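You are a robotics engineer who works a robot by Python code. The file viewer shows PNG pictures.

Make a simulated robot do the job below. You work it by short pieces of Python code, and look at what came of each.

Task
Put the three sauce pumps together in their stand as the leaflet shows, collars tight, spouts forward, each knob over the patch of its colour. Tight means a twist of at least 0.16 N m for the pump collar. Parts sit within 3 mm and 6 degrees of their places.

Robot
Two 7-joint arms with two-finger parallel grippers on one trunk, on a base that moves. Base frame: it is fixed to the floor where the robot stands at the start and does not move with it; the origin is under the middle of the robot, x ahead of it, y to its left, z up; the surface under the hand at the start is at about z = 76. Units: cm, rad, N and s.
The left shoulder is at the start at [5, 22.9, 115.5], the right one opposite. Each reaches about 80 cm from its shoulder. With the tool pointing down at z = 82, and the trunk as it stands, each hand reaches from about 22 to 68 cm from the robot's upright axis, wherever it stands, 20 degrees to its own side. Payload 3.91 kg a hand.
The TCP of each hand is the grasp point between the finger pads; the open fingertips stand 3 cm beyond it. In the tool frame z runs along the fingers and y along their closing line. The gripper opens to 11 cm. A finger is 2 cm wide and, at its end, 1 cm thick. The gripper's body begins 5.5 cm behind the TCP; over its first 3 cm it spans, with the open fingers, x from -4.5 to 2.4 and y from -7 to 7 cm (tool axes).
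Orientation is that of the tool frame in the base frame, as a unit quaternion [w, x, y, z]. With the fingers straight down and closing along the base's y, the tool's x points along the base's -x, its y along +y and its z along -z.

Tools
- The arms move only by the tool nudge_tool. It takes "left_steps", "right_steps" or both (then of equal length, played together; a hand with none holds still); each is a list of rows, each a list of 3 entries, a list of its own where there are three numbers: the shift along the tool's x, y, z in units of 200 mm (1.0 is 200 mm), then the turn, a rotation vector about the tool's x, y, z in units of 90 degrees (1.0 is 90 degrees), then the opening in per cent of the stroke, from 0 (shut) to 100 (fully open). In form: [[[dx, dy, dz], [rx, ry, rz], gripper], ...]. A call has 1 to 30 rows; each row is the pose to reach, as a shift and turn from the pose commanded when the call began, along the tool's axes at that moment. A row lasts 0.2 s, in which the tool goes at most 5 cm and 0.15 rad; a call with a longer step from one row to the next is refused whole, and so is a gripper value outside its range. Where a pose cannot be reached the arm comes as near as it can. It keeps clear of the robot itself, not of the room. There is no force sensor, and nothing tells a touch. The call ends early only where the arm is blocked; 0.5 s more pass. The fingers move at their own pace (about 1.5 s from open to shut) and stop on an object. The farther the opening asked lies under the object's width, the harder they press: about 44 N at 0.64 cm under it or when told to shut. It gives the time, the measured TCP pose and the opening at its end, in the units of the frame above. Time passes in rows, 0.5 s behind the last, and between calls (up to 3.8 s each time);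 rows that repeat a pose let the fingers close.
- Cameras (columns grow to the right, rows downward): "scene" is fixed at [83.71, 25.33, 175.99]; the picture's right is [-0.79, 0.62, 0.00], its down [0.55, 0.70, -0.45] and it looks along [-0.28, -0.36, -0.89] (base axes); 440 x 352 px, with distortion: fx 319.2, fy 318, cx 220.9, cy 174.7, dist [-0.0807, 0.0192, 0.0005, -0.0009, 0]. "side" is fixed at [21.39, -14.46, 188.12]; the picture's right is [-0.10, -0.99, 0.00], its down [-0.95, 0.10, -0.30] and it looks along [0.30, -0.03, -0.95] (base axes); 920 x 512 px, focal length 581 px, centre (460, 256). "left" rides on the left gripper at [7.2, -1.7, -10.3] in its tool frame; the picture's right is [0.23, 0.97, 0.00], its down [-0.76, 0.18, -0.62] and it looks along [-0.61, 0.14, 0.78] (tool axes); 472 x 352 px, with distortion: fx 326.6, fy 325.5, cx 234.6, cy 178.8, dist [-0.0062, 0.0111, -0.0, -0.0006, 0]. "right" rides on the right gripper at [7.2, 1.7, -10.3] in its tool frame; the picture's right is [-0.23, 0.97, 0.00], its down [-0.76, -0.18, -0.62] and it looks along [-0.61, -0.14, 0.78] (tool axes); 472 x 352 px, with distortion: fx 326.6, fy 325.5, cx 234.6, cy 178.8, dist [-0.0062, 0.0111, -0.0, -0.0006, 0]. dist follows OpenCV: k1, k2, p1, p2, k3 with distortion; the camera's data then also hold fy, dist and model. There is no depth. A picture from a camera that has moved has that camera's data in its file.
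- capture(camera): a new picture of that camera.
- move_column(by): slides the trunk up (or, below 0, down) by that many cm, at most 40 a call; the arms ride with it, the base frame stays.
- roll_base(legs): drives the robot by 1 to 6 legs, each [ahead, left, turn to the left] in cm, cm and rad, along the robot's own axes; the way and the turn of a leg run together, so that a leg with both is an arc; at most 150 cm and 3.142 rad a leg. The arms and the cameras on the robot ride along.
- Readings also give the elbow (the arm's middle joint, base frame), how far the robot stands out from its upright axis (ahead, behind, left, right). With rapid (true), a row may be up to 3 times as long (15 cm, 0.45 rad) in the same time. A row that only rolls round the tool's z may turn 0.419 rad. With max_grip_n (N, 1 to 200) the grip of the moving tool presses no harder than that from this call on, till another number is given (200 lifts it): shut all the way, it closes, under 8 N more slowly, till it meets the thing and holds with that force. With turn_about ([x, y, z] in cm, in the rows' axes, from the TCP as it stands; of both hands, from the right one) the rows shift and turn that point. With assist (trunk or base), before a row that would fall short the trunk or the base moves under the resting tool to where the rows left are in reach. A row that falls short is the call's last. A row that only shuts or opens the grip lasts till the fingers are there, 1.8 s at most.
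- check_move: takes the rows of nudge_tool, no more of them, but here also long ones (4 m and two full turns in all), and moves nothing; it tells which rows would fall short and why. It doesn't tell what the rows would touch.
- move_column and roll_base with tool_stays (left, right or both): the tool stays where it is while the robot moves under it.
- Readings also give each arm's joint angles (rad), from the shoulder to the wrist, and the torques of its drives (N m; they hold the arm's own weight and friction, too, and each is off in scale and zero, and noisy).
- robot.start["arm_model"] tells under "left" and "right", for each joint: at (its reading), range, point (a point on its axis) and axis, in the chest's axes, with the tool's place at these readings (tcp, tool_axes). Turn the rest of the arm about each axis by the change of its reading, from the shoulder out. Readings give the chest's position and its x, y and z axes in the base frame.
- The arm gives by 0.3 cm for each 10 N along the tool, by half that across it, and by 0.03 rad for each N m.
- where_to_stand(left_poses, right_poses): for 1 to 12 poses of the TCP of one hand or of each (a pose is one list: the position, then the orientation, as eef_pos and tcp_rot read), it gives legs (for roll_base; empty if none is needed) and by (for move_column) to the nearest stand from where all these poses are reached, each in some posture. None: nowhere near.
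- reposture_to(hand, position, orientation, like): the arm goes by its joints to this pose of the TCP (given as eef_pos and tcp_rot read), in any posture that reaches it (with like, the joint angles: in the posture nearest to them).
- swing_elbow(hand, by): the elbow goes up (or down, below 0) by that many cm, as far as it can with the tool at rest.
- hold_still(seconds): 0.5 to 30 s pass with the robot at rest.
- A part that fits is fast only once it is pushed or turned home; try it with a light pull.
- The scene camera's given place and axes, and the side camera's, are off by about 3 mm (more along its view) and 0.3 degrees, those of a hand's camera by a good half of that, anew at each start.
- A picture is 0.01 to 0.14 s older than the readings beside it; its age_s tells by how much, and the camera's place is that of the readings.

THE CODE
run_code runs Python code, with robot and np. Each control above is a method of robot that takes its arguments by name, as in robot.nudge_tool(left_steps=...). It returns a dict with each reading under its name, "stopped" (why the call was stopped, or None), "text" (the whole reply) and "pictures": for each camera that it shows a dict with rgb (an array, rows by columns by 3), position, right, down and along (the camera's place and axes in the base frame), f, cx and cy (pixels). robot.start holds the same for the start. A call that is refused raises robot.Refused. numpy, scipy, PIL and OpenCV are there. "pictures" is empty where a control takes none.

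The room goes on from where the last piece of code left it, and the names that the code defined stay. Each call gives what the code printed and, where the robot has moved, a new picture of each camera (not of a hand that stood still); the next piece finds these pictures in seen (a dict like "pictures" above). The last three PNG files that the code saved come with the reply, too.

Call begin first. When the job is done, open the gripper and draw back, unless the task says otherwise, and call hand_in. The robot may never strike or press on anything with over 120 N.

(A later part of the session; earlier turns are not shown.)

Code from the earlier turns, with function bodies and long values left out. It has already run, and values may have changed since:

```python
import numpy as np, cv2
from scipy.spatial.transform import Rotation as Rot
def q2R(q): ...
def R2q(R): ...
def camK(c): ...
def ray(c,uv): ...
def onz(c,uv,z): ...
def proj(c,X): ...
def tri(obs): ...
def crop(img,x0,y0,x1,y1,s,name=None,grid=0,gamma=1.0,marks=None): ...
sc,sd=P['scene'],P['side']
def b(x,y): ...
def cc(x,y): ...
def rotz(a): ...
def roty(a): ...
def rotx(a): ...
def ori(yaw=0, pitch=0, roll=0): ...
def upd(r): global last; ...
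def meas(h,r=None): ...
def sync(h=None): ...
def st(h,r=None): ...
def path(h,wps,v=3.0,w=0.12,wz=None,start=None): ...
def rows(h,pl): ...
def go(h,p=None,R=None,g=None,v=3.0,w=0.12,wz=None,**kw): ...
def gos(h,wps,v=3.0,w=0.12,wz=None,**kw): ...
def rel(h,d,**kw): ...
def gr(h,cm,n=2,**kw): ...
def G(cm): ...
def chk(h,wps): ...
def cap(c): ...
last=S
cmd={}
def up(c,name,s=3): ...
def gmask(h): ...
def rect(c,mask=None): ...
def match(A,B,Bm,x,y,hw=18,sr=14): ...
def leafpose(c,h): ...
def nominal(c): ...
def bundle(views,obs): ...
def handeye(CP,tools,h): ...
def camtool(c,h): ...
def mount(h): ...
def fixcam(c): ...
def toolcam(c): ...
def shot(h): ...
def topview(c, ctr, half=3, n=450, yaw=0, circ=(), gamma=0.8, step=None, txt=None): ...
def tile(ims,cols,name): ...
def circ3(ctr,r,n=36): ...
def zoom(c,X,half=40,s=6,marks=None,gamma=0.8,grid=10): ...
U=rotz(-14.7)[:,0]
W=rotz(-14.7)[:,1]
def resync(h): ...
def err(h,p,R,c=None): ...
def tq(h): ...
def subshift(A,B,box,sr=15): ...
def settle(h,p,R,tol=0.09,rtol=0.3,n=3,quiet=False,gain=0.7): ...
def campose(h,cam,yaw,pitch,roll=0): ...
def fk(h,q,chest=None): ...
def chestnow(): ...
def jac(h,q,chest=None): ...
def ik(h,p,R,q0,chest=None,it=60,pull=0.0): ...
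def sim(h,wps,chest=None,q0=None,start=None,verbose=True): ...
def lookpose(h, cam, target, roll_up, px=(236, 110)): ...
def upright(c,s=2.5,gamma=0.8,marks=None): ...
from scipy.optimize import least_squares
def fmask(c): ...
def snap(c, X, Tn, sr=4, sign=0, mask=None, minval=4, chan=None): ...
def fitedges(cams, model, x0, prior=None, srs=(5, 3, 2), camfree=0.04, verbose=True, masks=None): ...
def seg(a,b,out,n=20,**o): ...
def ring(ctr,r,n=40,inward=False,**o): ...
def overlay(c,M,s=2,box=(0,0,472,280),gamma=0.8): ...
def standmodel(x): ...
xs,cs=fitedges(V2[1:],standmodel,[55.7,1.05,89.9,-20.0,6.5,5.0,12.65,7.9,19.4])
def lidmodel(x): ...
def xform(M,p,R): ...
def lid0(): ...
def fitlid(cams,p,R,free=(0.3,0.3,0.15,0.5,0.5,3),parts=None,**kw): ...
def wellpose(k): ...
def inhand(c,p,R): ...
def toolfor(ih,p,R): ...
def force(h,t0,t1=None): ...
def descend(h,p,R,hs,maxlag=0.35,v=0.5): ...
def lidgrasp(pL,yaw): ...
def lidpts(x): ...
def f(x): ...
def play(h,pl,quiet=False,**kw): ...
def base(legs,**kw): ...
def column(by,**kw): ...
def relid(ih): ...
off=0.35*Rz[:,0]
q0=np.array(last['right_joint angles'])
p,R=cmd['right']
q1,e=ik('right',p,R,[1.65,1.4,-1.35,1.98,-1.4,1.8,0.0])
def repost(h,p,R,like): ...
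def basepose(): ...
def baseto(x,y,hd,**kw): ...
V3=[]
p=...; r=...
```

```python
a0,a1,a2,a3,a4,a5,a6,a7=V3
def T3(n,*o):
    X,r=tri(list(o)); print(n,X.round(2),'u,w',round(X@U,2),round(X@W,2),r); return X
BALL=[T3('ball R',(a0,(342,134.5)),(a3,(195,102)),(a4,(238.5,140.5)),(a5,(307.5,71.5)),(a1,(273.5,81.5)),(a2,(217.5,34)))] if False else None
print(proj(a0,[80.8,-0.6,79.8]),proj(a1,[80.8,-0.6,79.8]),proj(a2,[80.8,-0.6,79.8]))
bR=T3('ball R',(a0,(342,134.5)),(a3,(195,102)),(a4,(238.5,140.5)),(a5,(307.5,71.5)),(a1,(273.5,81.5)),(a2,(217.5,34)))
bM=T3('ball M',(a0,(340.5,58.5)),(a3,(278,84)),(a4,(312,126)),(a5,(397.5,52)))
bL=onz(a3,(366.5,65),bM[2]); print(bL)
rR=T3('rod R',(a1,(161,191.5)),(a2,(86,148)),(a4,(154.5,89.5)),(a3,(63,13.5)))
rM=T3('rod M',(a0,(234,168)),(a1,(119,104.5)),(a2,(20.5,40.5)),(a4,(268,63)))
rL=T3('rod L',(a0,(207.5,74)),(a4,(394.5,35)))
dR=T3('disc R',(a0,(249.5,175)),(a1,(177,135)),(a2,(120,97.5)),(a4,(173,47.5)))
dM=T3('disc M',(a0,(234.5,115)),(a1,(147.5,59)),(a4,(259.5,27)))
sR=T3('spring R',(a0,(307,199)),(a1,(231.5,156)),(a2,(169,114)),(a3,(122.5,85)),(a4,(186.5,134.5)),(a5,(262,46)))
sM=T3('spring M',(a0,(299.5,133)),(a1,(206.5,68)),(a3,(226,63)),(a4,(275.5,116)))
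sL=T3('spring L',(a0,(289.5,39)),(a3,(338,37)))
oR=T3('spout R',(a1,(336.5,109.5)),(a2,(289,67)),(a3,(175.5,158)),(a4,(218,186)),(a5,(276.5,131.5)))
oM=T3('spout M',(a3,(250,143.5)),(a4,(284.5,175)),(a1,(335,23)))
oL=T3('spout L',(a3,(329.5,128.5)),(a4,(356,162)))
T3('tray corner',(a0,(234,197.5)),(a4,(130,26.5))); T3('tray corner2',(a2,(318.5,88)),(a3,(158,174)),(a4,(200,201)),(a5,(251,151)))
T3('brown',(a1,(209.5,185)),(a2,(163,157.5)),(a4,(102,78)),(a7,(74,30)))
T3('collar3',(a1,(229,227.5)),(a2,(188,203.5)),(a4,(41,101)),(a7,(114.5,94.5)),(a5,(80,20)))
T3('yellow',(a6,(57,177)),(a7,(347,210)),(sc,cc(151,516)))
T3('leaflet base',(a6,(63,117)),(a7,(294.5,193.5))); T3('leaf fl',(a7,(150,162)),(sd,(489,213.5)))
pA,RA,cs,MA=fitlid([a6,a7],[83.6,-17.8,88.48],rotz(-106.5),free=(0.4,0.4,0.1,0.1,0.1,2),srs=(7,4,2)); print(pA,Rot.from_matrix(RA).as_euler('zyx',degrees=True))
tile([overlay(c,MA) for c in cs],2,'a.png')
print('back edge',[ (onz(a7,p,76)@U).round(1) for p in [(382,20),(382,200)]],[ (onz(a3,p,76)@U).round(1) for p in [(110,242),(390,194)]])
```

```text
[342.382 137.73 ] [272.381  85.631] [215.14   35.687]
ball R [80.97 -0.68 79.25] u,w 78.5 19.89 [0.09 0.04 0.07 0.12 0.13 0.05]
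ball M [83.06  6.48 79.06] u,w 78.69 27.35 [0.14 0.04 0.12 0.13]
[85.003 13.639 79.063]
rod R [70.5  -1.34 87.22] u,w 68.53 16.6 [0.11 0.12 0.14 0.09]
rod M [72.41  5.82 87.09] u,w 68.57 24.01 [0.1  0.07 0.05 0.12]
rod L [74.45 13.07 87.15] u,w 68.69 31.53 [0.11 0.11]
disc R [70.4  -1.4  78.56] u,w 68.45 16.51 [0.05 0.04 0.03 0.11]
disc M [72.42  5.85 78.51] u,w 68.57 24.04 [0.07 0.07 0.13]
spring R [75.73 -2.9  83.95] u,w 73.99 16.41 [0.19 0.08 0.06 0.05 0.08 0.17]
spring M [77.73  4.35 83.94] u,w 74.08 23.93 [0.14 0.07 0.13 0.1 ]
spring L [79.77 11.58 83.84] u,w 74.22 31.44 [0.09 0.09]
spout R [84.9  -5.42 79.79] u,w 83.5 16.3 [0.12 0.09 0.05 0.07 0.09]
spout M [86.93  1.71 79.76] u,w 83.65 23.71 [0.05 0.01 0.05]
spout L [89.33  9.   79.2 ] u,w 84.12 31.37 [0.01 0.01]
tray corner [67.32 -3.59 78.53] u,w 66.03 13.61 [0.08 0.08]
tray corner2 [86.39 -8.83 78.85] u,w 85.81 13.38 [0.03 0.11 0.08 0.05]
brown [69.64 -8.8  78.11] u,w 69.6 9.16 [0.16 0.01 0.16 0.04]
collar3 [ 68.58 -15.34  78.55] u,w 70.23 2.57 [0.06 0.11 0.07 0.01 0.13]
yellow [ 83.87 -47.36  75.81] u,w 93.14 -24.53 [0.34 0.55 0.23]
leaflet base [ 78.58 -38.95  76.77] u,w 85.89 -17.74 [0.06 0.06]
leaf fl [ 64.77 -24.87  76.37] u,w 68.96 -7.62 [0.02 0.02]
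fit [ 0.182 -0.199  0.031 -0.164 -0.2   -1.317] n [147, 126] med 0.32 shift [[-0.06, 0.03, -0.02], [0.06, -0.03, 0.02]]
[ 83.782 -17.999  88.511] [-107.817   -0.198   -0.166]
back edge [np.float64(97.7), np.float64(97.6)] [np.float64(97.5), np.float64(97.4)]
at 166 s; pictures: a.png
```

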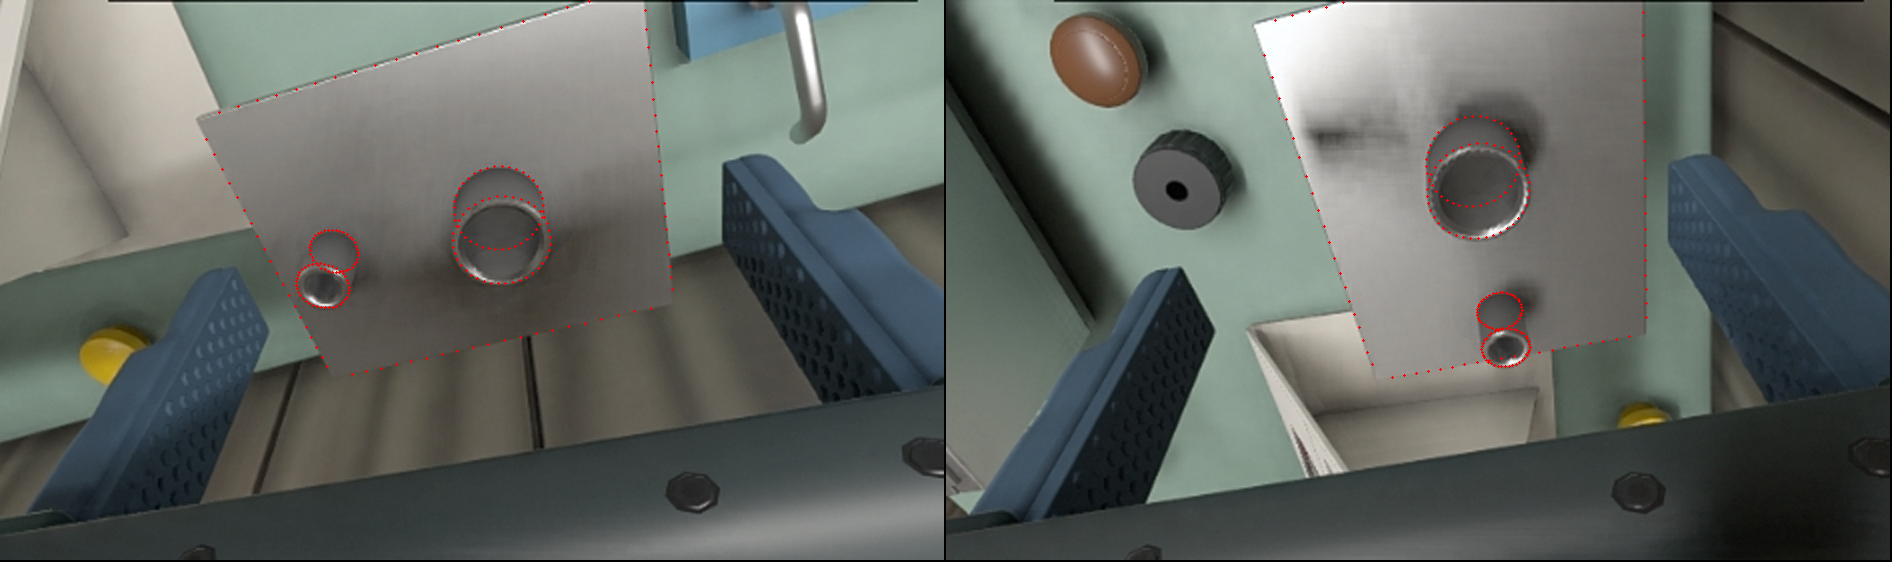

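```python
c,R,top=lidgrasp(pA,-107.8)
go('right',top+[0,0,0.9],R,v=1.5)
settle('right',top+[0,0,0.85],R,n=2)
gr('right',0); print(last['text'][-300:])
gr('right',0,n=5)
c=shot('right'); ih=inhand(c,pA,RA); ih,c,M=relid(ih)
rel('right',[0,0,0.8],v=0.3)
ih,c,M=relid(ih)
tile([overlay(c,M)],1,'a.png')
```

```text
right t 167.2 p [ 83.81 -17.71  96.77] err [ 0.03  0.29 -0.09] rerr [0.1 0.2 0.1] gap 5.5 q [1.382, 1.232, -1.278, 0.963, -1.686, 1.632, -1.108] 
settle 1 err [ 0.02 -0.03  0.04] [0.03 0.18 0.18]
right t 169.3 p [ 83.68 -18.09  91.8 ] err [-0.1  -0.09  0.04] rerr [0.  0.2 0.1] gap 5.5 q [1.267, 1.229, -1.292, 0.951, -1.646, 1.508, -1.117] 
settle 2 err [0.07 0.02 0.03] [-0.03 -0.09 -0.18]
right t 172.0 p [ 83.82 -18.05  91.8 ] err [ 0.04 -0.05  0.09] rerr [-0.  -0.2 -0.2] gap 3.2 q [1.269, 1.222, -1.292, 0.944, -1.649, 1.506, -1.114] 
ht joints allow a turn about the tool's z of: [4.014, -1.745]
trunk travel left (down, up): [-38.0, 12.3]
robot x, y, heading: [16.81, 18.53, 0.434]
stands out: [54.0, 29.5, 55.9, 67.4]
chest position: [16.79, 19.0, 116.04]
chest axes: [[0.9069, 0.4213, 0.0], [-0.4213, 0.9069, 0.0], [0.0, 0.0, 1.0]]
right t 173.1 p [ 83.82 -18.05  91.8 ] err [ 0.04 -0.05  0.09] rerr [-0.  -0.2 -0.2] gap 3.2 q [1.269, 1.222, -1.292, 0.944, -1.649, 1.506, -1.114] 
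in hand [-0.044 -0.031  3.236] [-0.506 -0.317  0.068] lid at [ 83.808 -18.025  88.521]
right t 174.2 p [ 83.84 -17.98  92.51] err [ 0.06  0.02 -0.  ] rerr [ 0.2 -0.  -0. ] gap 3.2 q [1.281, 1.23, -1.286, 0.958, -1.653, 1.524, -1.107] 
in hand [-0.045 -0.037  3.221] [-0.542 -0.46   0.133] lid at [ 83.685 -17.945  89.344]
at 174 s; pictures: scene, right, side, a.png
```

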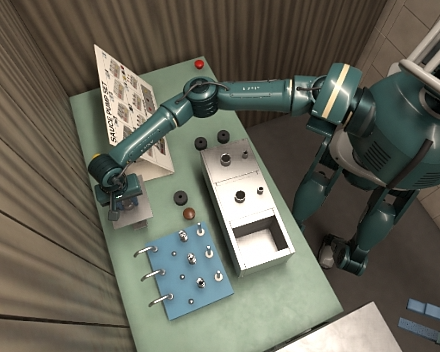

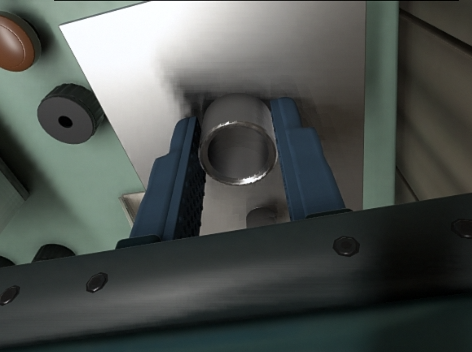

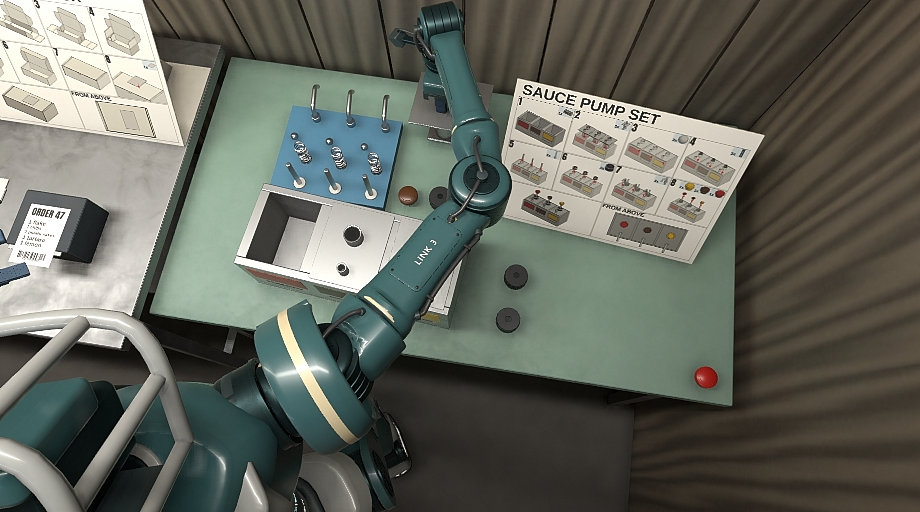

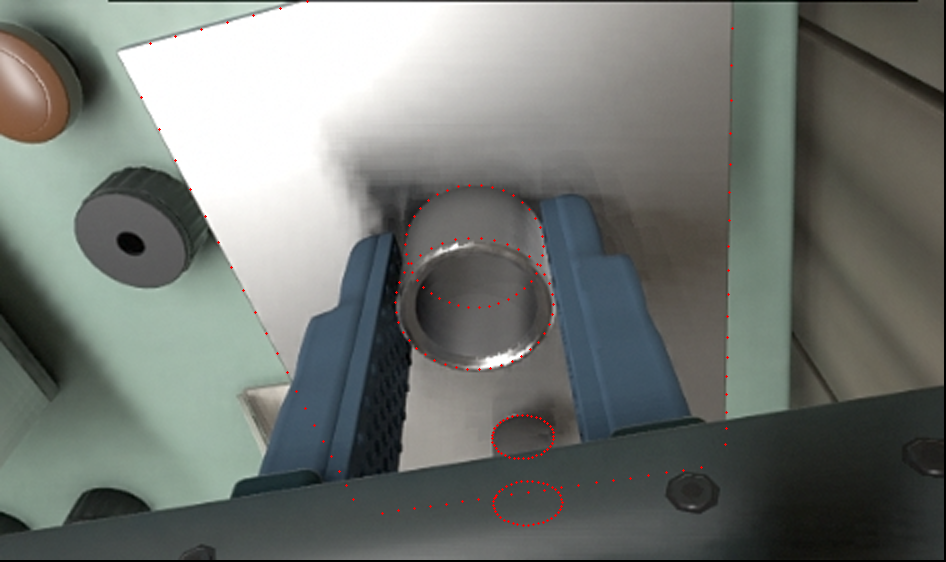

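```python
column(7)
go('right',[82.5,-16,110],None,v=2)
ih,c,M=relid(ih)
pt,Rt=toolfor(ih,*wellpose(1))
wps=[([76,0,110],ori(-150)),(pt+[3,2,16.5],Rt),(pt+[0,0,16.5],Rt)]
sim('right',wps); chk('right',wps)
if abs(ih[0][2]-3.25)<0.3:
    gos('right',wps,v=2.5,w=0.1); ih,c,M=relid(ih)
```

```text
column [16.76, 19.0, 123.14] None
right t 177.3 p [ 82.4  -15.75 109.96] err [-0.1   0.25 -0.04] rerr [-0.1 -0.1 -0. ] gap 3.2 q [1.461, 1.26, -1.197, 1.098, -1.724, 1.791, -1.009] 
in hand [-0.052 -0.042  3.226] [-0.145 -0.656  0.283] lid at [ 82.333 -15.725 106.761]
q [ 1.41  1.2  -1.18  1.6  -1.62  1.82  0.29] worst 0.0 elbow [ 54.5 -19.8 121.8] wrist [ 76.  -0. 129.]
q [ 1.42  0.97 -1.19  1.99 -1.56  1.84  1.78] worst 0.01 elbow [ 58.5 -13.8 120.9] wrist [ 64.2  14.6 128.9]
q [ 1.4   1.05 -1.17  2.13 -1.52  1.83  1.84] worst 0.0 elbow [ 57.2 -16.2 121. ] wrist [ 61.2  12.6 128.9]
every row is in reach
right t 181.6 p [ 61.17  12.86 109.76] err [-0.24  0.31 -0.18] rerr [-0.2 -0.3  0.1] gap 3.2 q [1.4, 1.051, -1.192, 2.142, -1.536, 1.813, 1.854] 
in hand [-0.068 -0.034  3.271] [-0.103 -0.344  0.178] lid at [ 61.236  12.929 106.532]
at 182 s; pictures: scene, right, left, side
```

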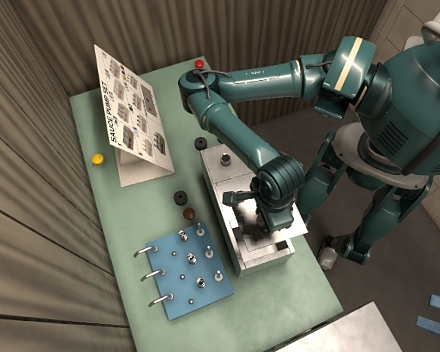

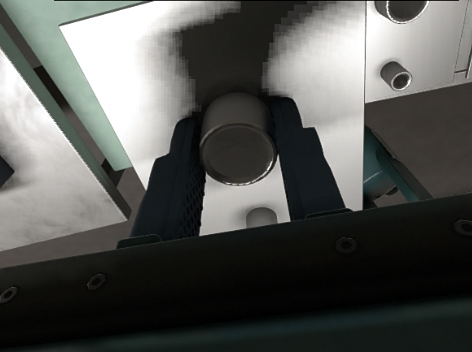

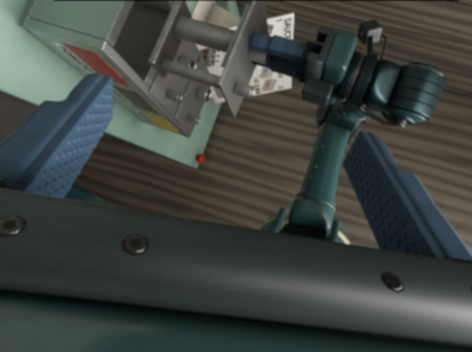

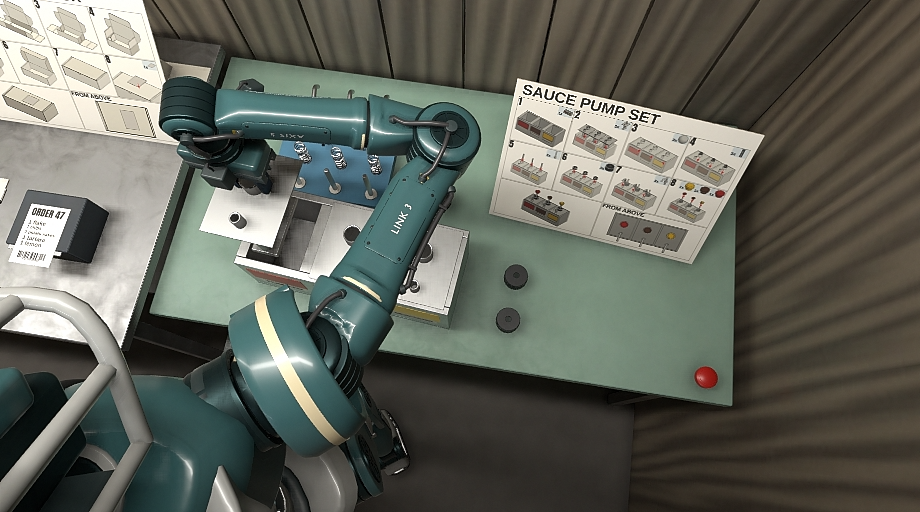

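```python
pt,Rt=toolfor(ih,*wellpose(1)); print(pt)
settle('right',pt+off+[0,0,14],Rt,n=2)
go('right',pt+off+[0,0,9],Rt,v=1.0)
go('right',pt+[0,0,1.6],Rt,v=1.5)
c=settle('right',pt+[0,0,1.4],Rt)
c=descend('right',pt,Rt,[1.0,0.6,0.3,0.0,-0.25])
ih,c,M=relid(ih)
cl=shot('left')
tile([overlay(c,standmodel(xs)+M),zoom(cl,[60,13,92],half=70,s=5)],2,'a.png')
```

```text
[61.442 12.554 93.486]
settle 1 err [ 0.07 -0.04 -0.05] [-0.12 -0.26  0.16]
right t 184.0 p [ 61.77  12.38 102.47] err [-0.   -0.05 -0.02] rerr [-0.1 -0.2  0.2] gap 3.2 q [1.244, 1.082, -1.269, 2.138, -1.703, 1.662, 1.803] 
right t 185.4 p [61.65 12.53 95.2 ] err [ 0.21 -0.02  0.11] rerr [-0.1 -0.2  0.2] gap 3.2 q [1.098, 1.061, -1.349, 2.093, -1.874, 1.515, 1.791] 
settle 3 err [-0.09  0.05  0.03] [ 0.04 -0.14 -0.07]
+1.00 z 94.50 err [0.18 0.04 0.01] rot [-0.1 -0.1 -0. ] F [ 0.1 -0.5 -0.2] gap 3.2
+0.60 z 94.12 err [0.07 0.12 0.03] rot [-0.  -0.1 -0.1] F [-0.   0.1 -1.7] gap 3.2
+0.30 z 93.84 err [-0.02  0.05  0.05] rot [-0. -0. -0.] F [-0.4  0.6 -2. ] gap 3.2
+0.00 z 93.61 err [-0.1   0.    0.12] rot [-0.1  0.2 -0. ] F [-0.3  0.1  1.1] gap 3.2
-0.25 z 93.59 err [-0.1   0.    0.36] rot [ 0.   0.3 -0. ] F [-0.5 -0.8  7.4] gap 3.2
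in hand [-0.065 -0.023  3.229] [-0.991 -0.09   0.174] lid at [61.297 12.598 90.366]
at 190 s; pictures: scene, right, side, a.png
```

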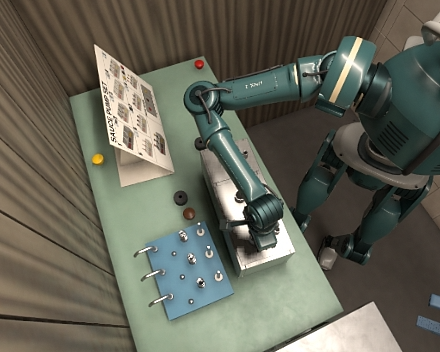

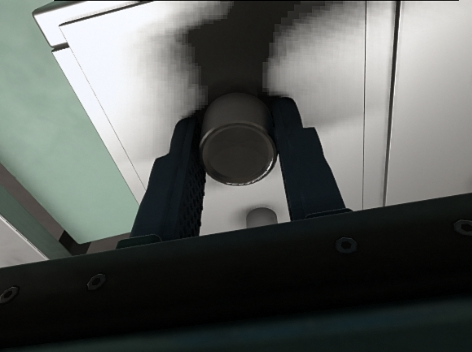

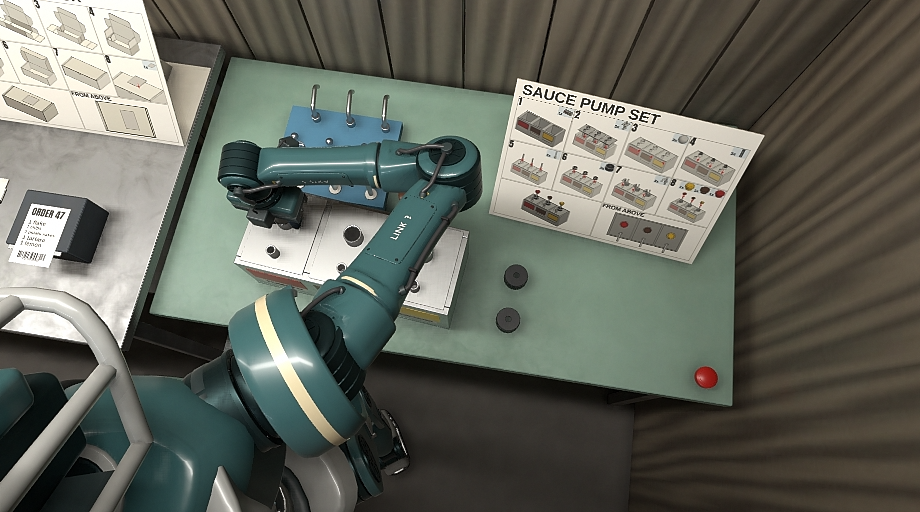

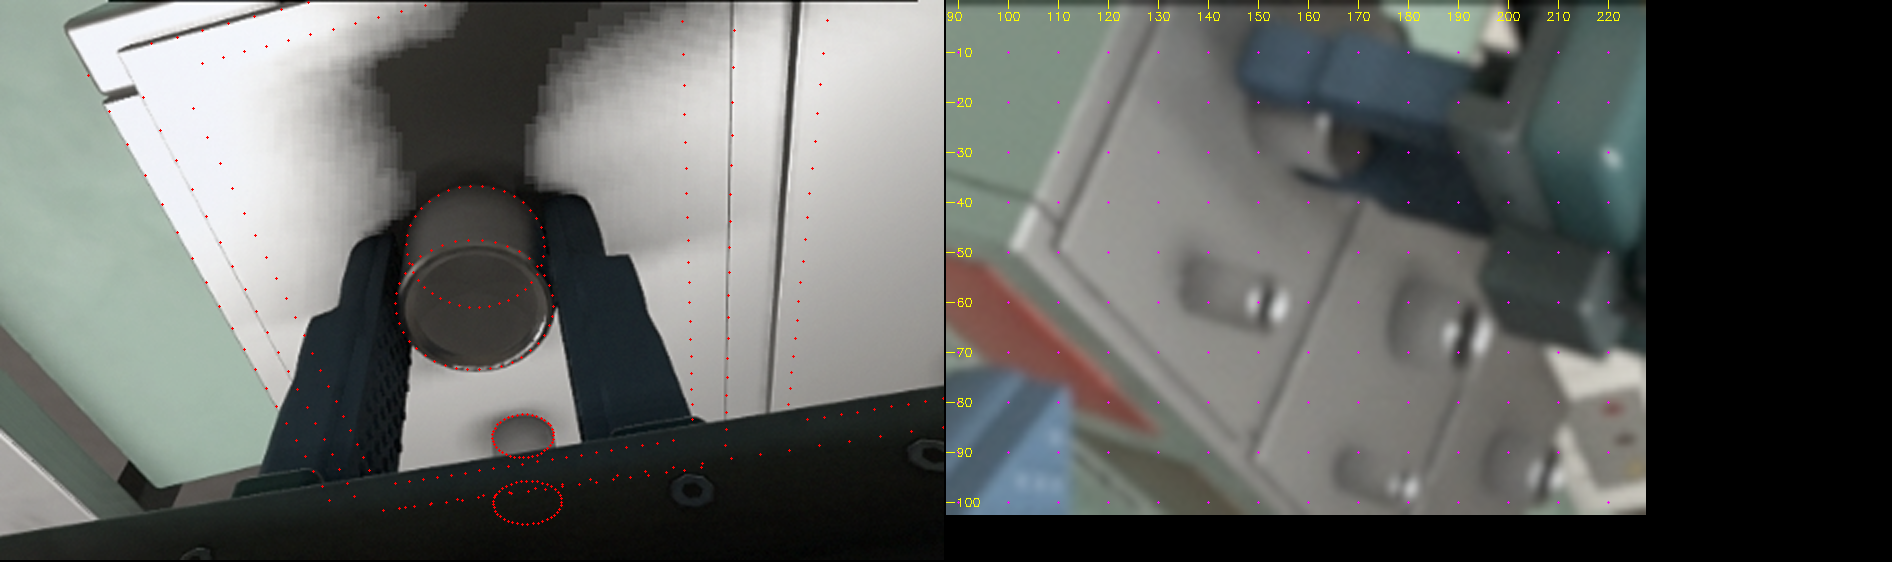

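```python
go('right',pt+[0,0,0.05],Rt)
gr('right',6); rel('right',[0,0,8],v=2)
go('right',[66,12,103],ori(-110),g=100)
baseto(17,19,0)
V4={}
for k in (-1,0,1):
    n=wellpose(k)[0]; V4[k]=[]
    for d,y in ([([-3,1,11],-110),([-7,2,11.5],-25)] if k!=0 else [([-7,2,11.5],-25),([-3,1,11],-110)]):
        r=go('right',n+d,ori(y),v=4,w=0.14,quiet=True); V4[k].append(shot('right')); print(r['right_elbow'],r['right_joint angles'])
LID={}; ims=[]
for k in (-1,0,1):
    p,R,cs,M=fitlid(V4[k],*wellpose(k),free=(0.2,0.2,0.1,0.1,0.1,1),srs=(3,2,2)); LID[k]=(p,R); ims+=[overlay(c,M) for c in cs]
tile(ims,2,'a.png')
```

```text
right t 190.5 p [61.4  12.55 93.56] err [-0.04 -0.    0.02] rerr [-0.1  0.3 -0.1] gap 3.2 q [1.065, 1.054, -1.363, 2.073, -1.902, 1.484, 1.789] 
right t 191.5 p [61.48 12.49 93.62] err [ 0.04 -0.06  0.08] rerr [-0.1  0.3 -0.1] gap 6.0 q [1.066, 1.054, -1.361, 2.073, -1.902, 1.485, 1.789] 
right t 192.9 p [ 61.53  12.61 101.72] err [0.09 0.06 0.18] rerr [-0.1  0.3 -0.1] gap 6.0 q [1.246, 1.077, -1.29, 2.14, -1.707, 1.646, 1.817] 
right t 196.2 p [ 66.03  12.06 103.01] err [0.03 0.06 0.01] rerr [0.  0.2 0. ] gap 11.03 q [1.285, 1.061, -1.285, 1.974, -1.682, 1.656, 0.099] 
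base [17.04, 18.74, -0.004] [16.8, 19.11, 124.01] None []
[30.23, -33.82, 121.22] [1.183, 1.349, -1.295, 2.297, -1.702, 1.545, -0.288]
[28.4, -34.07, 121.57] [1.147, 1.407, -1.265, 2.449, -1.705, 1.548, -1.676]
[42.46, -26.42, 118.29] [1.302, 0.874, -1.374, 2.286, -1.709, 1.677, -1.318]
[42.64, -25.86, 116.67] [1.229, 0.848, -1.293, 2.136, -1.751, 1.707, 0.028]
[50.1, -15.15, 116.13] [1.29, 0.431, -1.356, 1.819, -1.796, 1.723, 0.122]
[50.26, -14.83, 117.91] [1.36, 0.429, -1.447, 1.95, -1.738, 1.676, -1.211]
fit [ 0.054 -0.161 -0.062  0.027  0.034  0.191] n [100, 128] med 0.42 shift [[0.06, 0.0, 0.01], [-0.06, -0.0, -0.01]]
fit [-0.049 -0.059 -0.03  -0.184 -0.086 -0.049] n [126, 97] med 0.46 shift [[-0.02, 0.02, -0.01], [0.02, -0.02, 0.01]]
fit [ 0.024 -0.12  -0.014  0.025 -0.286  0.203] n [107, 131] med 0.44 shift [[-0.01, -0.03, -0.0], [0.01, 0.03, 0.0]]
at 210 s; pictures: scene, right, left, side, a.png
```

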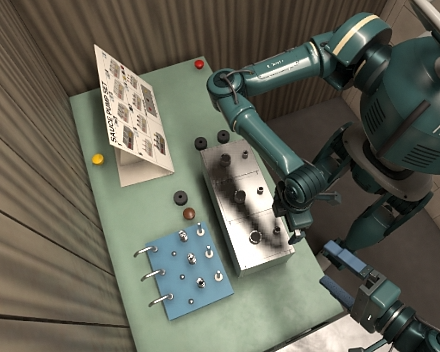

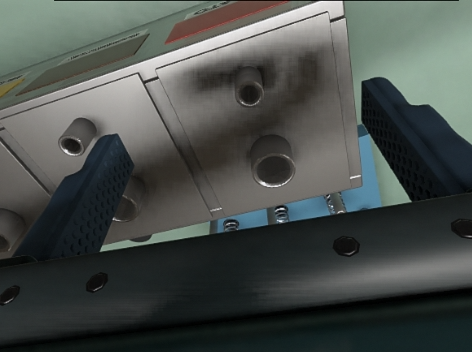

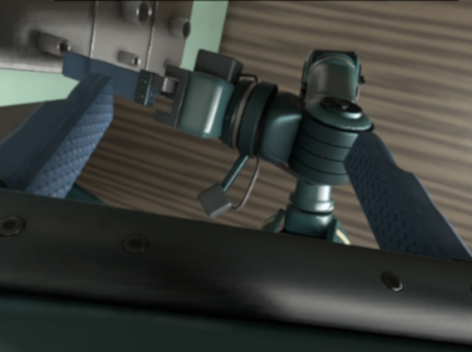

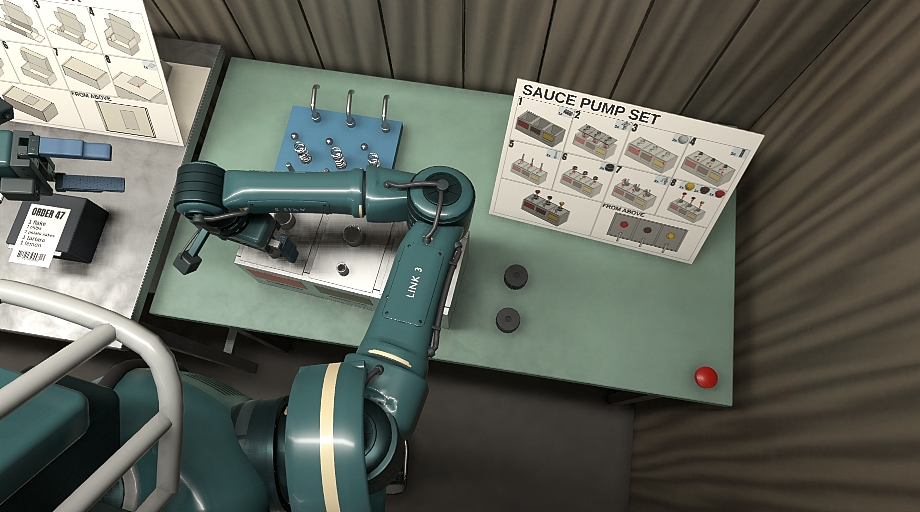

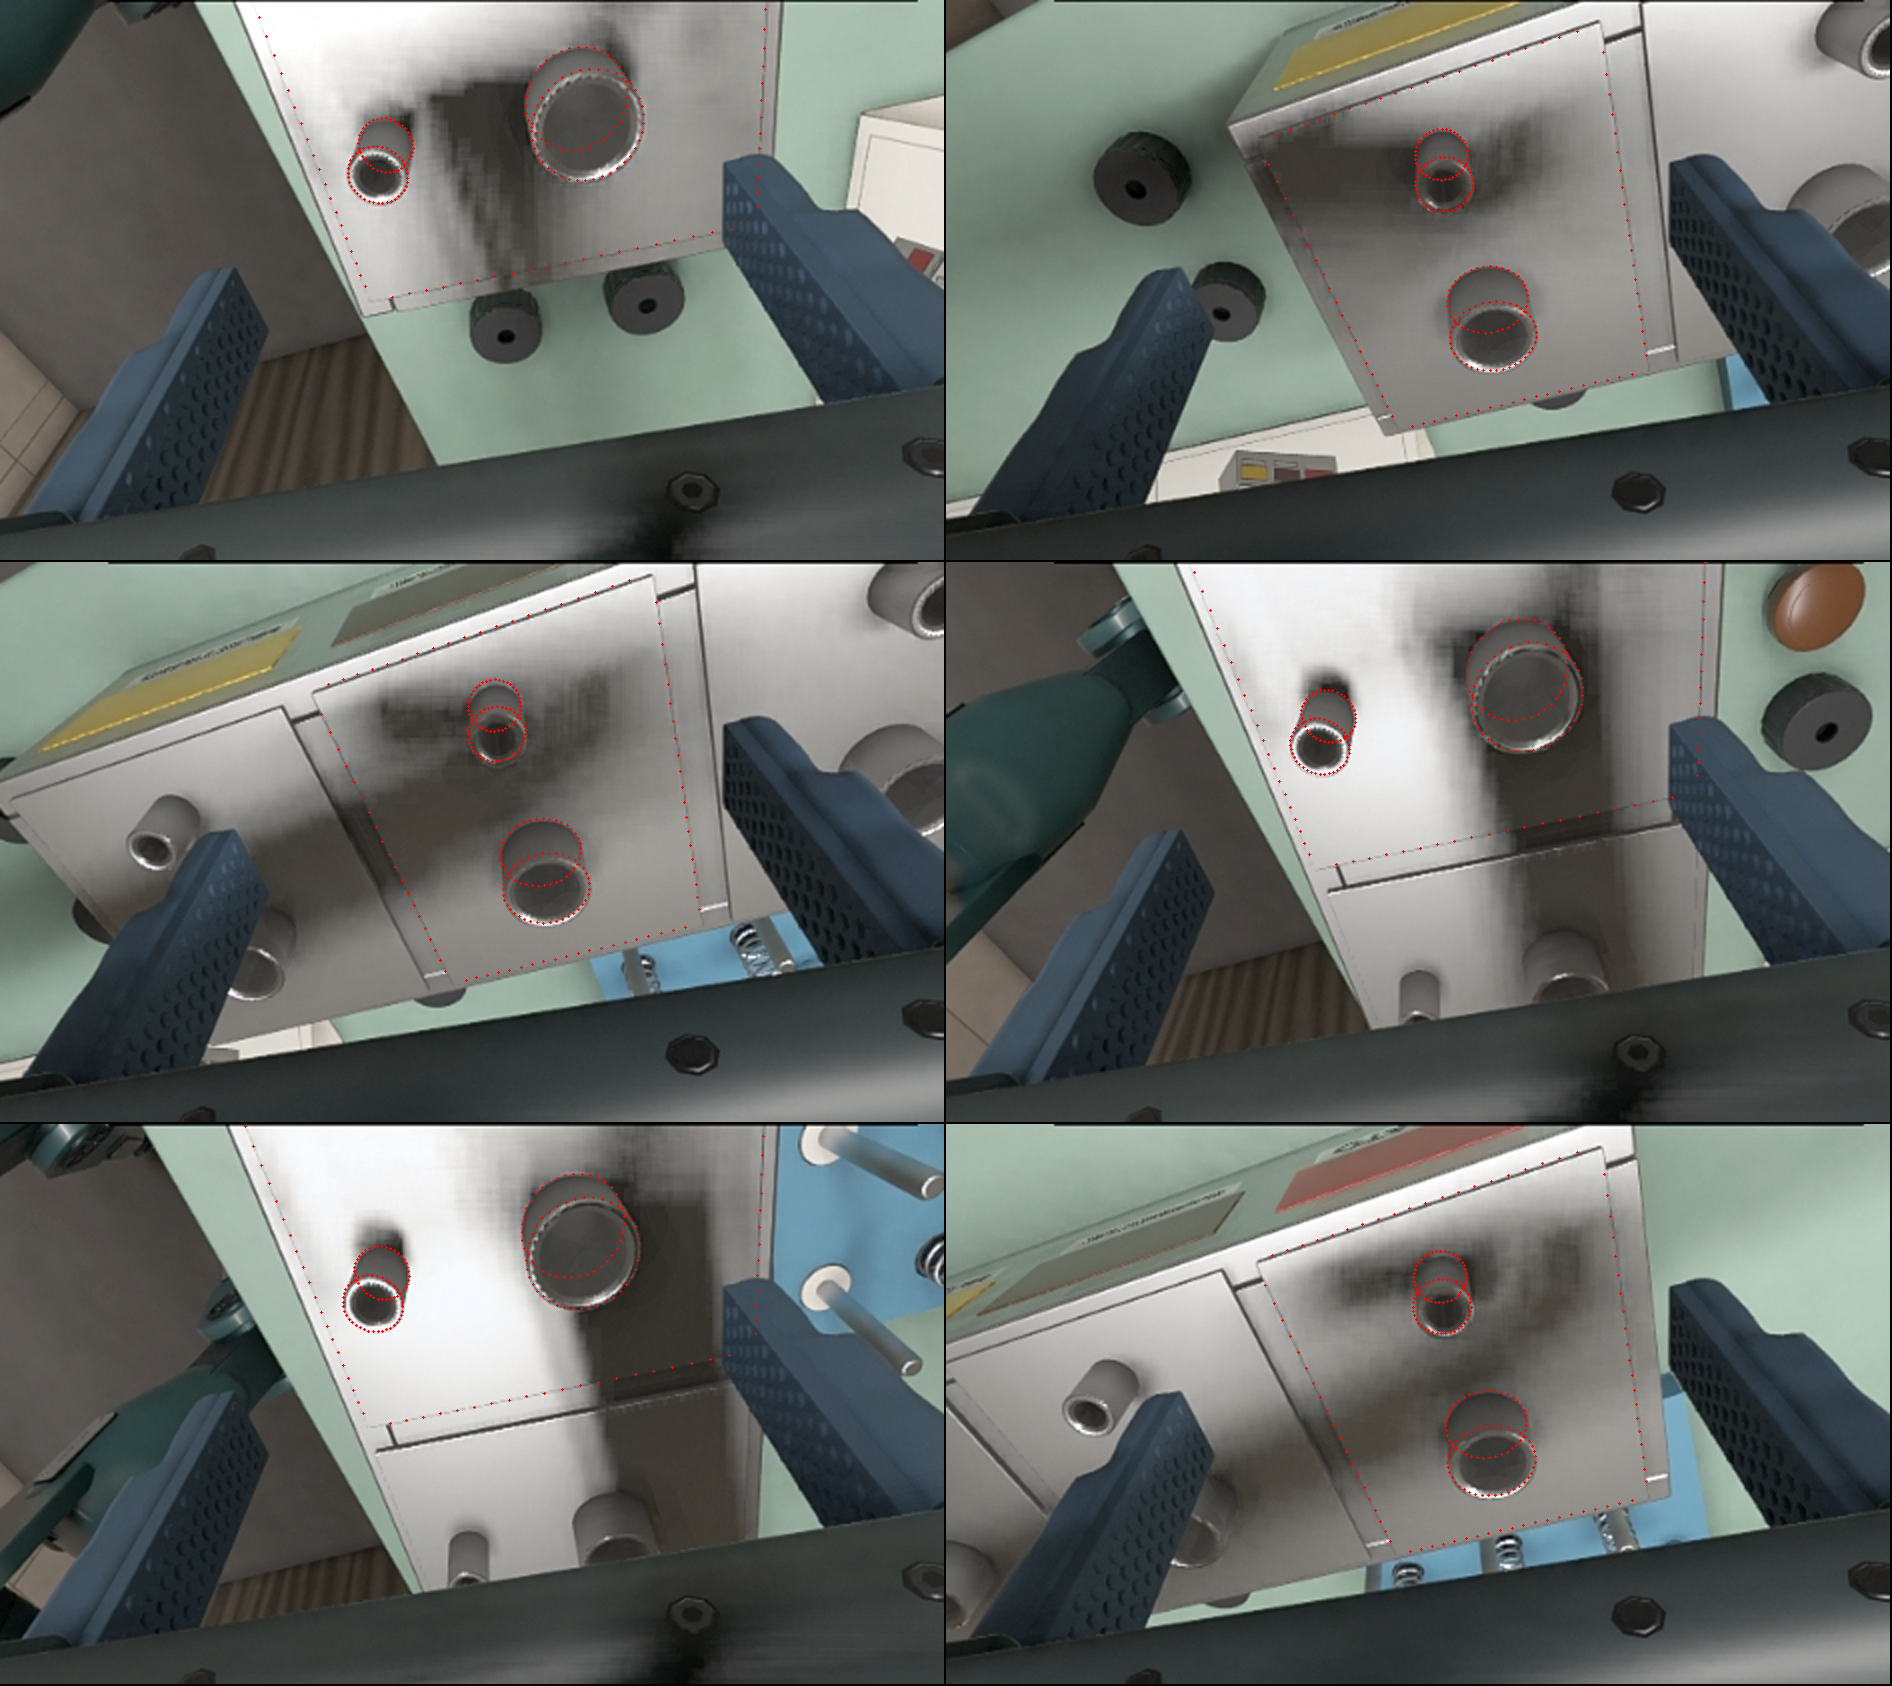

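```python
def ballfit(cams,X0,r0=0.72,fixr=False):
    x=np.r_[X0,r0]
    for sr in (4,2):
        obs=[]
        for c in cams:
            d=x[:3]-c['position']; d/=np.linalg.norm(d); e1=np.cross(d,[0,0,1.]); e1/=np.linalg.norm(e1); e2=np.cross(d,e1)
            t=np.arange(24)*np.pi/12; D=np.outer(np.cos(t),e1)+np.outer(np.sin(t),e2)
            e,nn,ok=snap(c,x[:3]+x[3]*D,x[:3]+(x[3]+.1)*D,sr=sr,mask=fmask(c),chan=[-1,0,1],minval=5); obs.append((c,D,e,nn,ok))
        f=lambda x:np.r_[np.concatenate([((proj(c,x[:3]+x[3]*D)-e)*nn).sum(1)[ok] for c,D,e,nn,ok in obs]),(x[3]-r0)*(100 if fixr else 1),(x[2]-X0[2])*(100 if fixr else 1)]
        x=least_squares(f,x,loss='soft_l1',f_scale=0.5).x
    return x
print(ballfit([a0,a1,a2,a3,a4,a5],bR),ballfit([a0,a3,a4,a5],bM))
def traymodel(x):
    cx,cy,z,yaw,a,b=x; Rz=rotz(yaw); o=np.array([cx,cy,z]); f,l=Rz[:,0],Rz[:,1]
    farr=lambda c,X,Tn:((Tn-X)[:,:2]*(X-c['position'])[:,:2]).sum(1)>0
    return [seg(o+a*f-b*l,o+a*f+b*l,f,30),seg(o-a*f-b*l,o-a*f+b*l,-f,30),seg(o-a*f+b*l,o+a*f+b*l,l,30),seg(o-a*f-b*l,o+a*f-b*l,-l,30)]
xt,cs=fitedges([a0,a1,a2,a3,a4,a5],traymodel,[80.0,5.25,78.6,-15.4,9.9,11.9])
column(-8)
go('right',[60,-8,102],ori(-45))
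baseto(17,19,25)
RB_=ori(-15.4)
go('right',bR+[0,0,8],RB_,g=G(3.2),v=3)
c=settle('right',bR+[0,0,6],RB_)
x=ballfit([c],bR); print(x)
tile([zoom(c,bR,half=60,s=5,marks=[bR,x[:3]]),overlay(a3,traymodel(xt))],2,'a.png')
```

```text
[81.013 -0.709 79.252  0.765] [83.05   6.491 79.181  0.762]
fit [ 80.069   5.241  78.558 -15.434   9.981  11.956] n [60, 50, 48, 58, 68, 37] med 0.14 shift [[0.05, -0.04, 0.02], [0.02, -0.04, 0.02], [0.0, 0.01, 0.02], [-0.0, -0.0, 0.01], [-0.04, 0.05, -0.03], [-0.03, 0.03, -0.02]]
column [16.8, 18.97, 115.59] None
right t 214.1 p [ 60.03  -7.8  101.82] err [ 0.03  0.2  -0.18] rerr [ 0.3  0.1 -0.2] gap 11.03 q [1.457, 1.014, -1.258, 1.899, -1.553, 1.791, -1.477] 
base [16.85, 19.09, 0.449] [16.84, 18.96, 115.59] None []
right t 218.7 p [80.9  -0.55 87.56] err [-0.07  0.13  0.31] rerr [ 0.   0.1 -0. ] gap 3.18 q [1.204, 1.11, -1.33, 1.326, -1.703, 1.449, -2.217] 
settle 3 err [ 0.12 -0.03 -0.16] [0.04 0.11 0.03]
[80.987 -0.69  79.253  0.834]
at 221 s; pictures: scene, right, left, side, a.png
```

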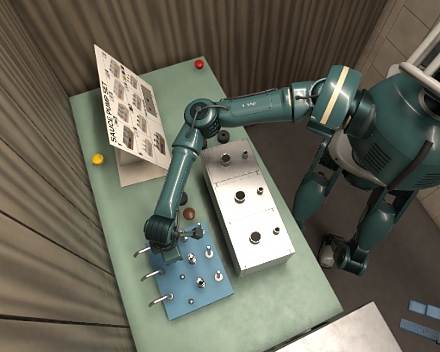

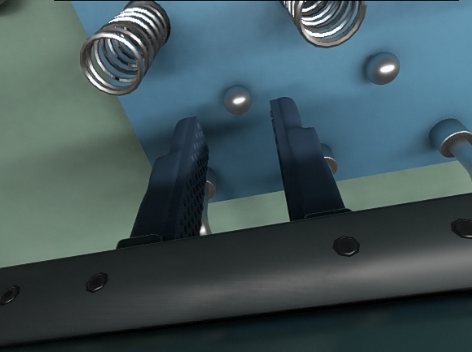

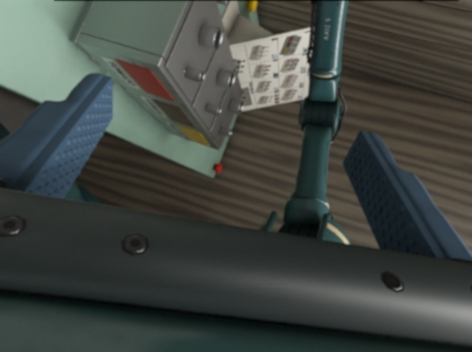

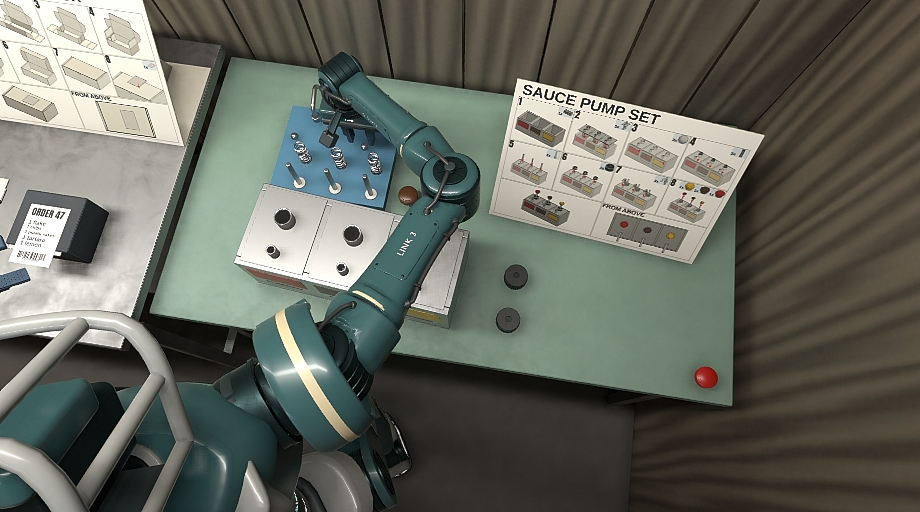

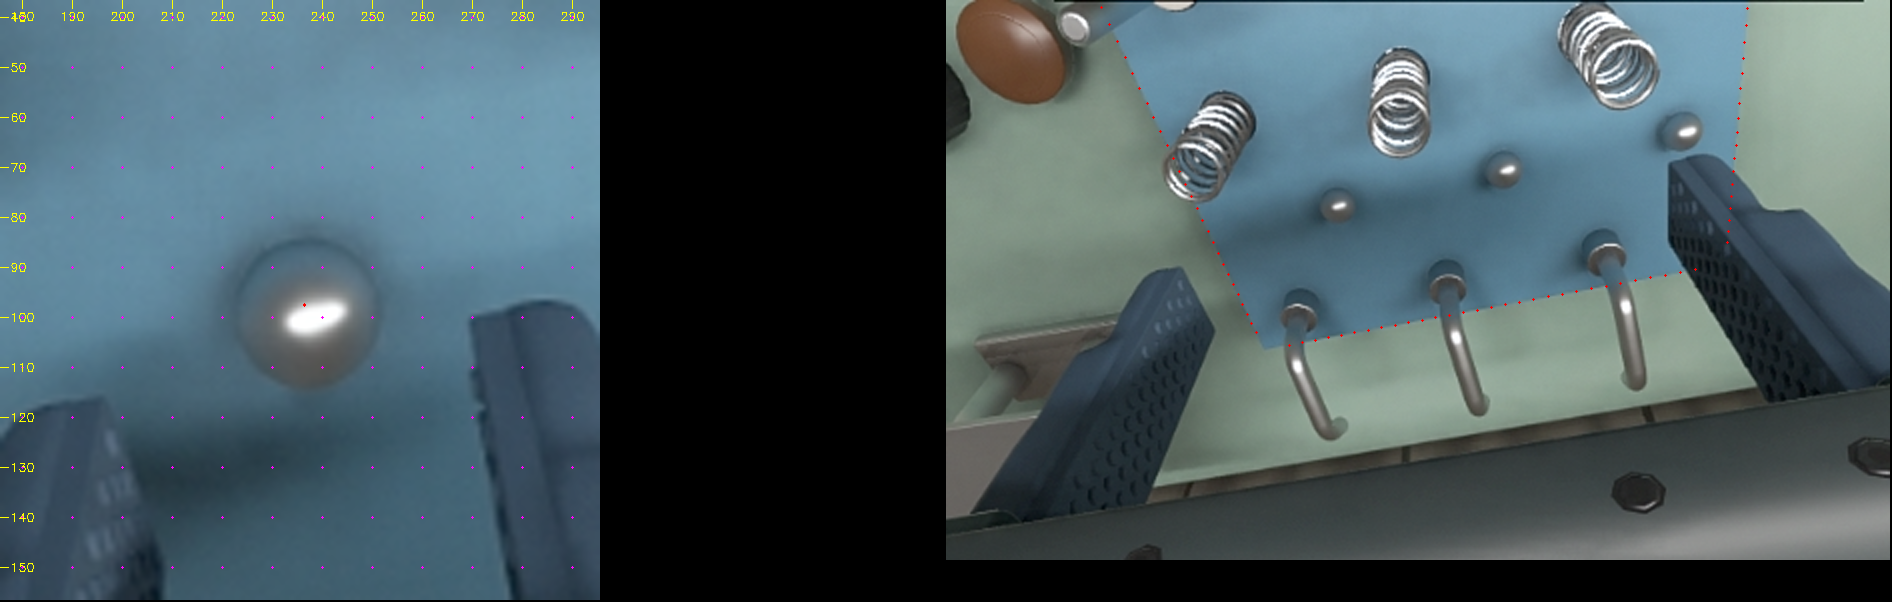

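```python
def grab(h,F,hold=5):
    gr(h,0,n=2,max_grip_n=F,quiet=True); gr(h,0,n=hold,quiet=True); print('gap',last[h+'_finger_gap'])
    return last[h+'_finger_gap']
def pickball(b):
    p=np.array([b[0],b[1],81.72])
    go('right',p+[0,0,0.8],RB_,v=1.5,quiet=True); settle('right',p+[0,0,0.8],RB_,n=2)
    go('right',p,RB_,v=0.4,quiet=True); c0=shot('right'); print(c0['P']-p)
    g=grab('right',12); c1=shot('right')
    rel('right',[0,0,1.5],v=0.4); c2=shot('right')
    return [zoom(c,c['P']+c['R']@[0,0,2.5],half=55,s=5,gamma=0.6,marks=[c['P']+c['R']@[0,0,2.5]]) for c in (c0,c1,c2)]
tile(pickball([81.03,-0.7]),3,'a.png')
```

```text
settle 2 err [ 0.   -0.06 -0.09] [0.05 0.16 0.02]
[0.13  0.061 0.157]
gap 1.5
right t 226.9 p [81.2  -0.81 83.56] err [ 0.17 -0.11  0.34] rerr [ 0.1  0.2 -0. ] gap 1.5 q [1.134, 1.077, -1.34, 1.265, -1.717, 1.361, -2.241]
at 227 s; pictures: scene, right, side, a.png
```

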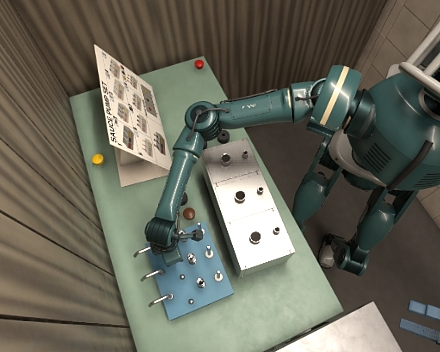

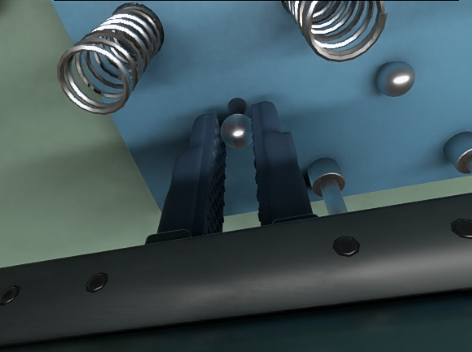

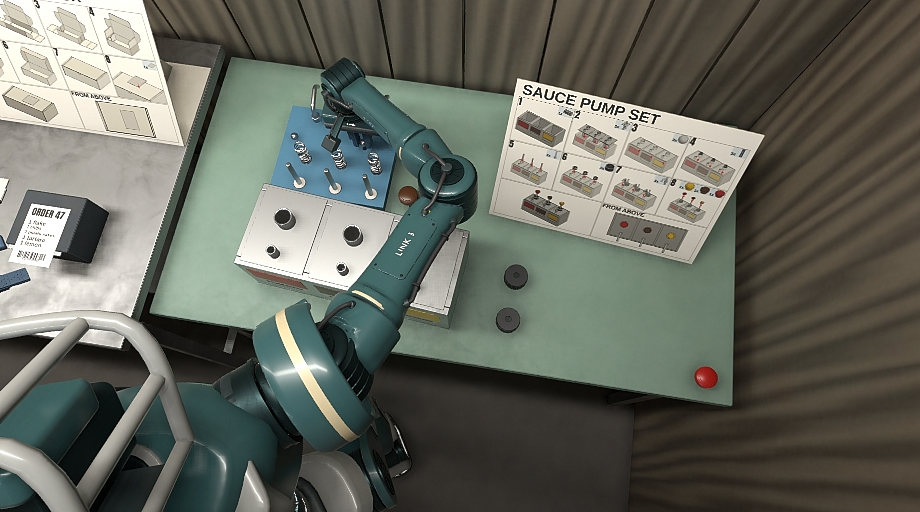

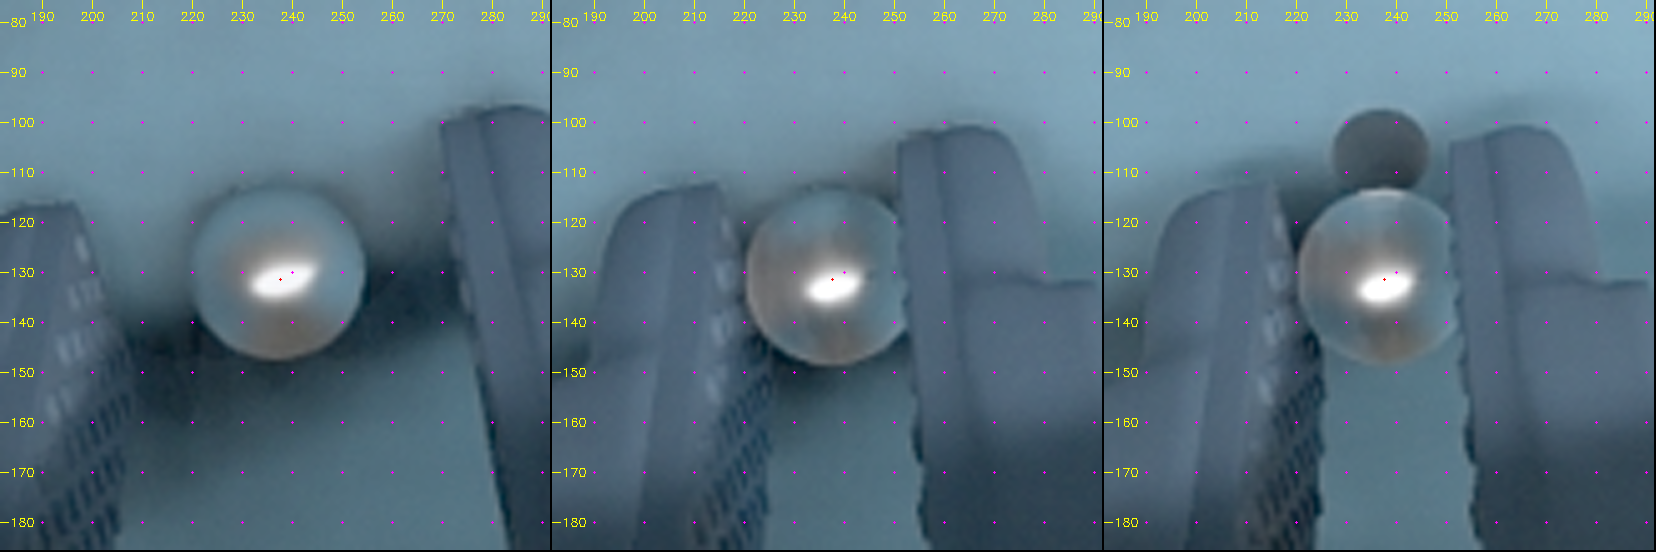

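```python
def neck(k): return np.array([LID[k][0][0],LID[k][0][1],92.72])
def carryball(k,turn=True):
    rel('right',[0,0,100-cmd['right'][0][2]],v=3,quiet=True)
    if turn:
        go('right',[70,12,100],None,quiet=True); baseto(17,19,0)
    R=ori(-45 if turn else -15.4); n=neck(k)
    go('right',n+[0,0,6.5],R,quiet=True)
    go('right',n+[0,0,4.0],R,v=1,quiet=True); settle('right',n+[0,0,4.0],R,n=2)
    c=settle('right',n+[0,0,3.3],R,n=1,tol=0.15)
    return c
def neckview(c,k): return zoom(c,neck(k),half=60,s=5,gamma=0.6,marks=np.vstack([circ3(neck(k),1.3),c['P']+c['R']@[0,0,2.5]]))
c=carryball(-1); st('right')
tile([neckview(c,-1)],1,'a.png')
```

```text
base [16.94, 18.78, -0.009] [16.76, 19.02, 115.36] None []
settle 1 err [-0.04 -0.05  0.02] [ 0.2   0.07 -0.15]
settle 0 err [-0.15 -0.1  -0.09] [ 0.16  0.08 -0.13]
right t 236.2 p [ 52.59 -11.76  95.96] err [-0.16 -0.18 -0.06] rerr [ 0.1  0.1 -0.1] gap 1.5 q [1.283, 1.29, -1.262, 2.171, -1.614, 1.639, -1.492]
at 236 s; pictures: scene, right, left, side, a.png
```

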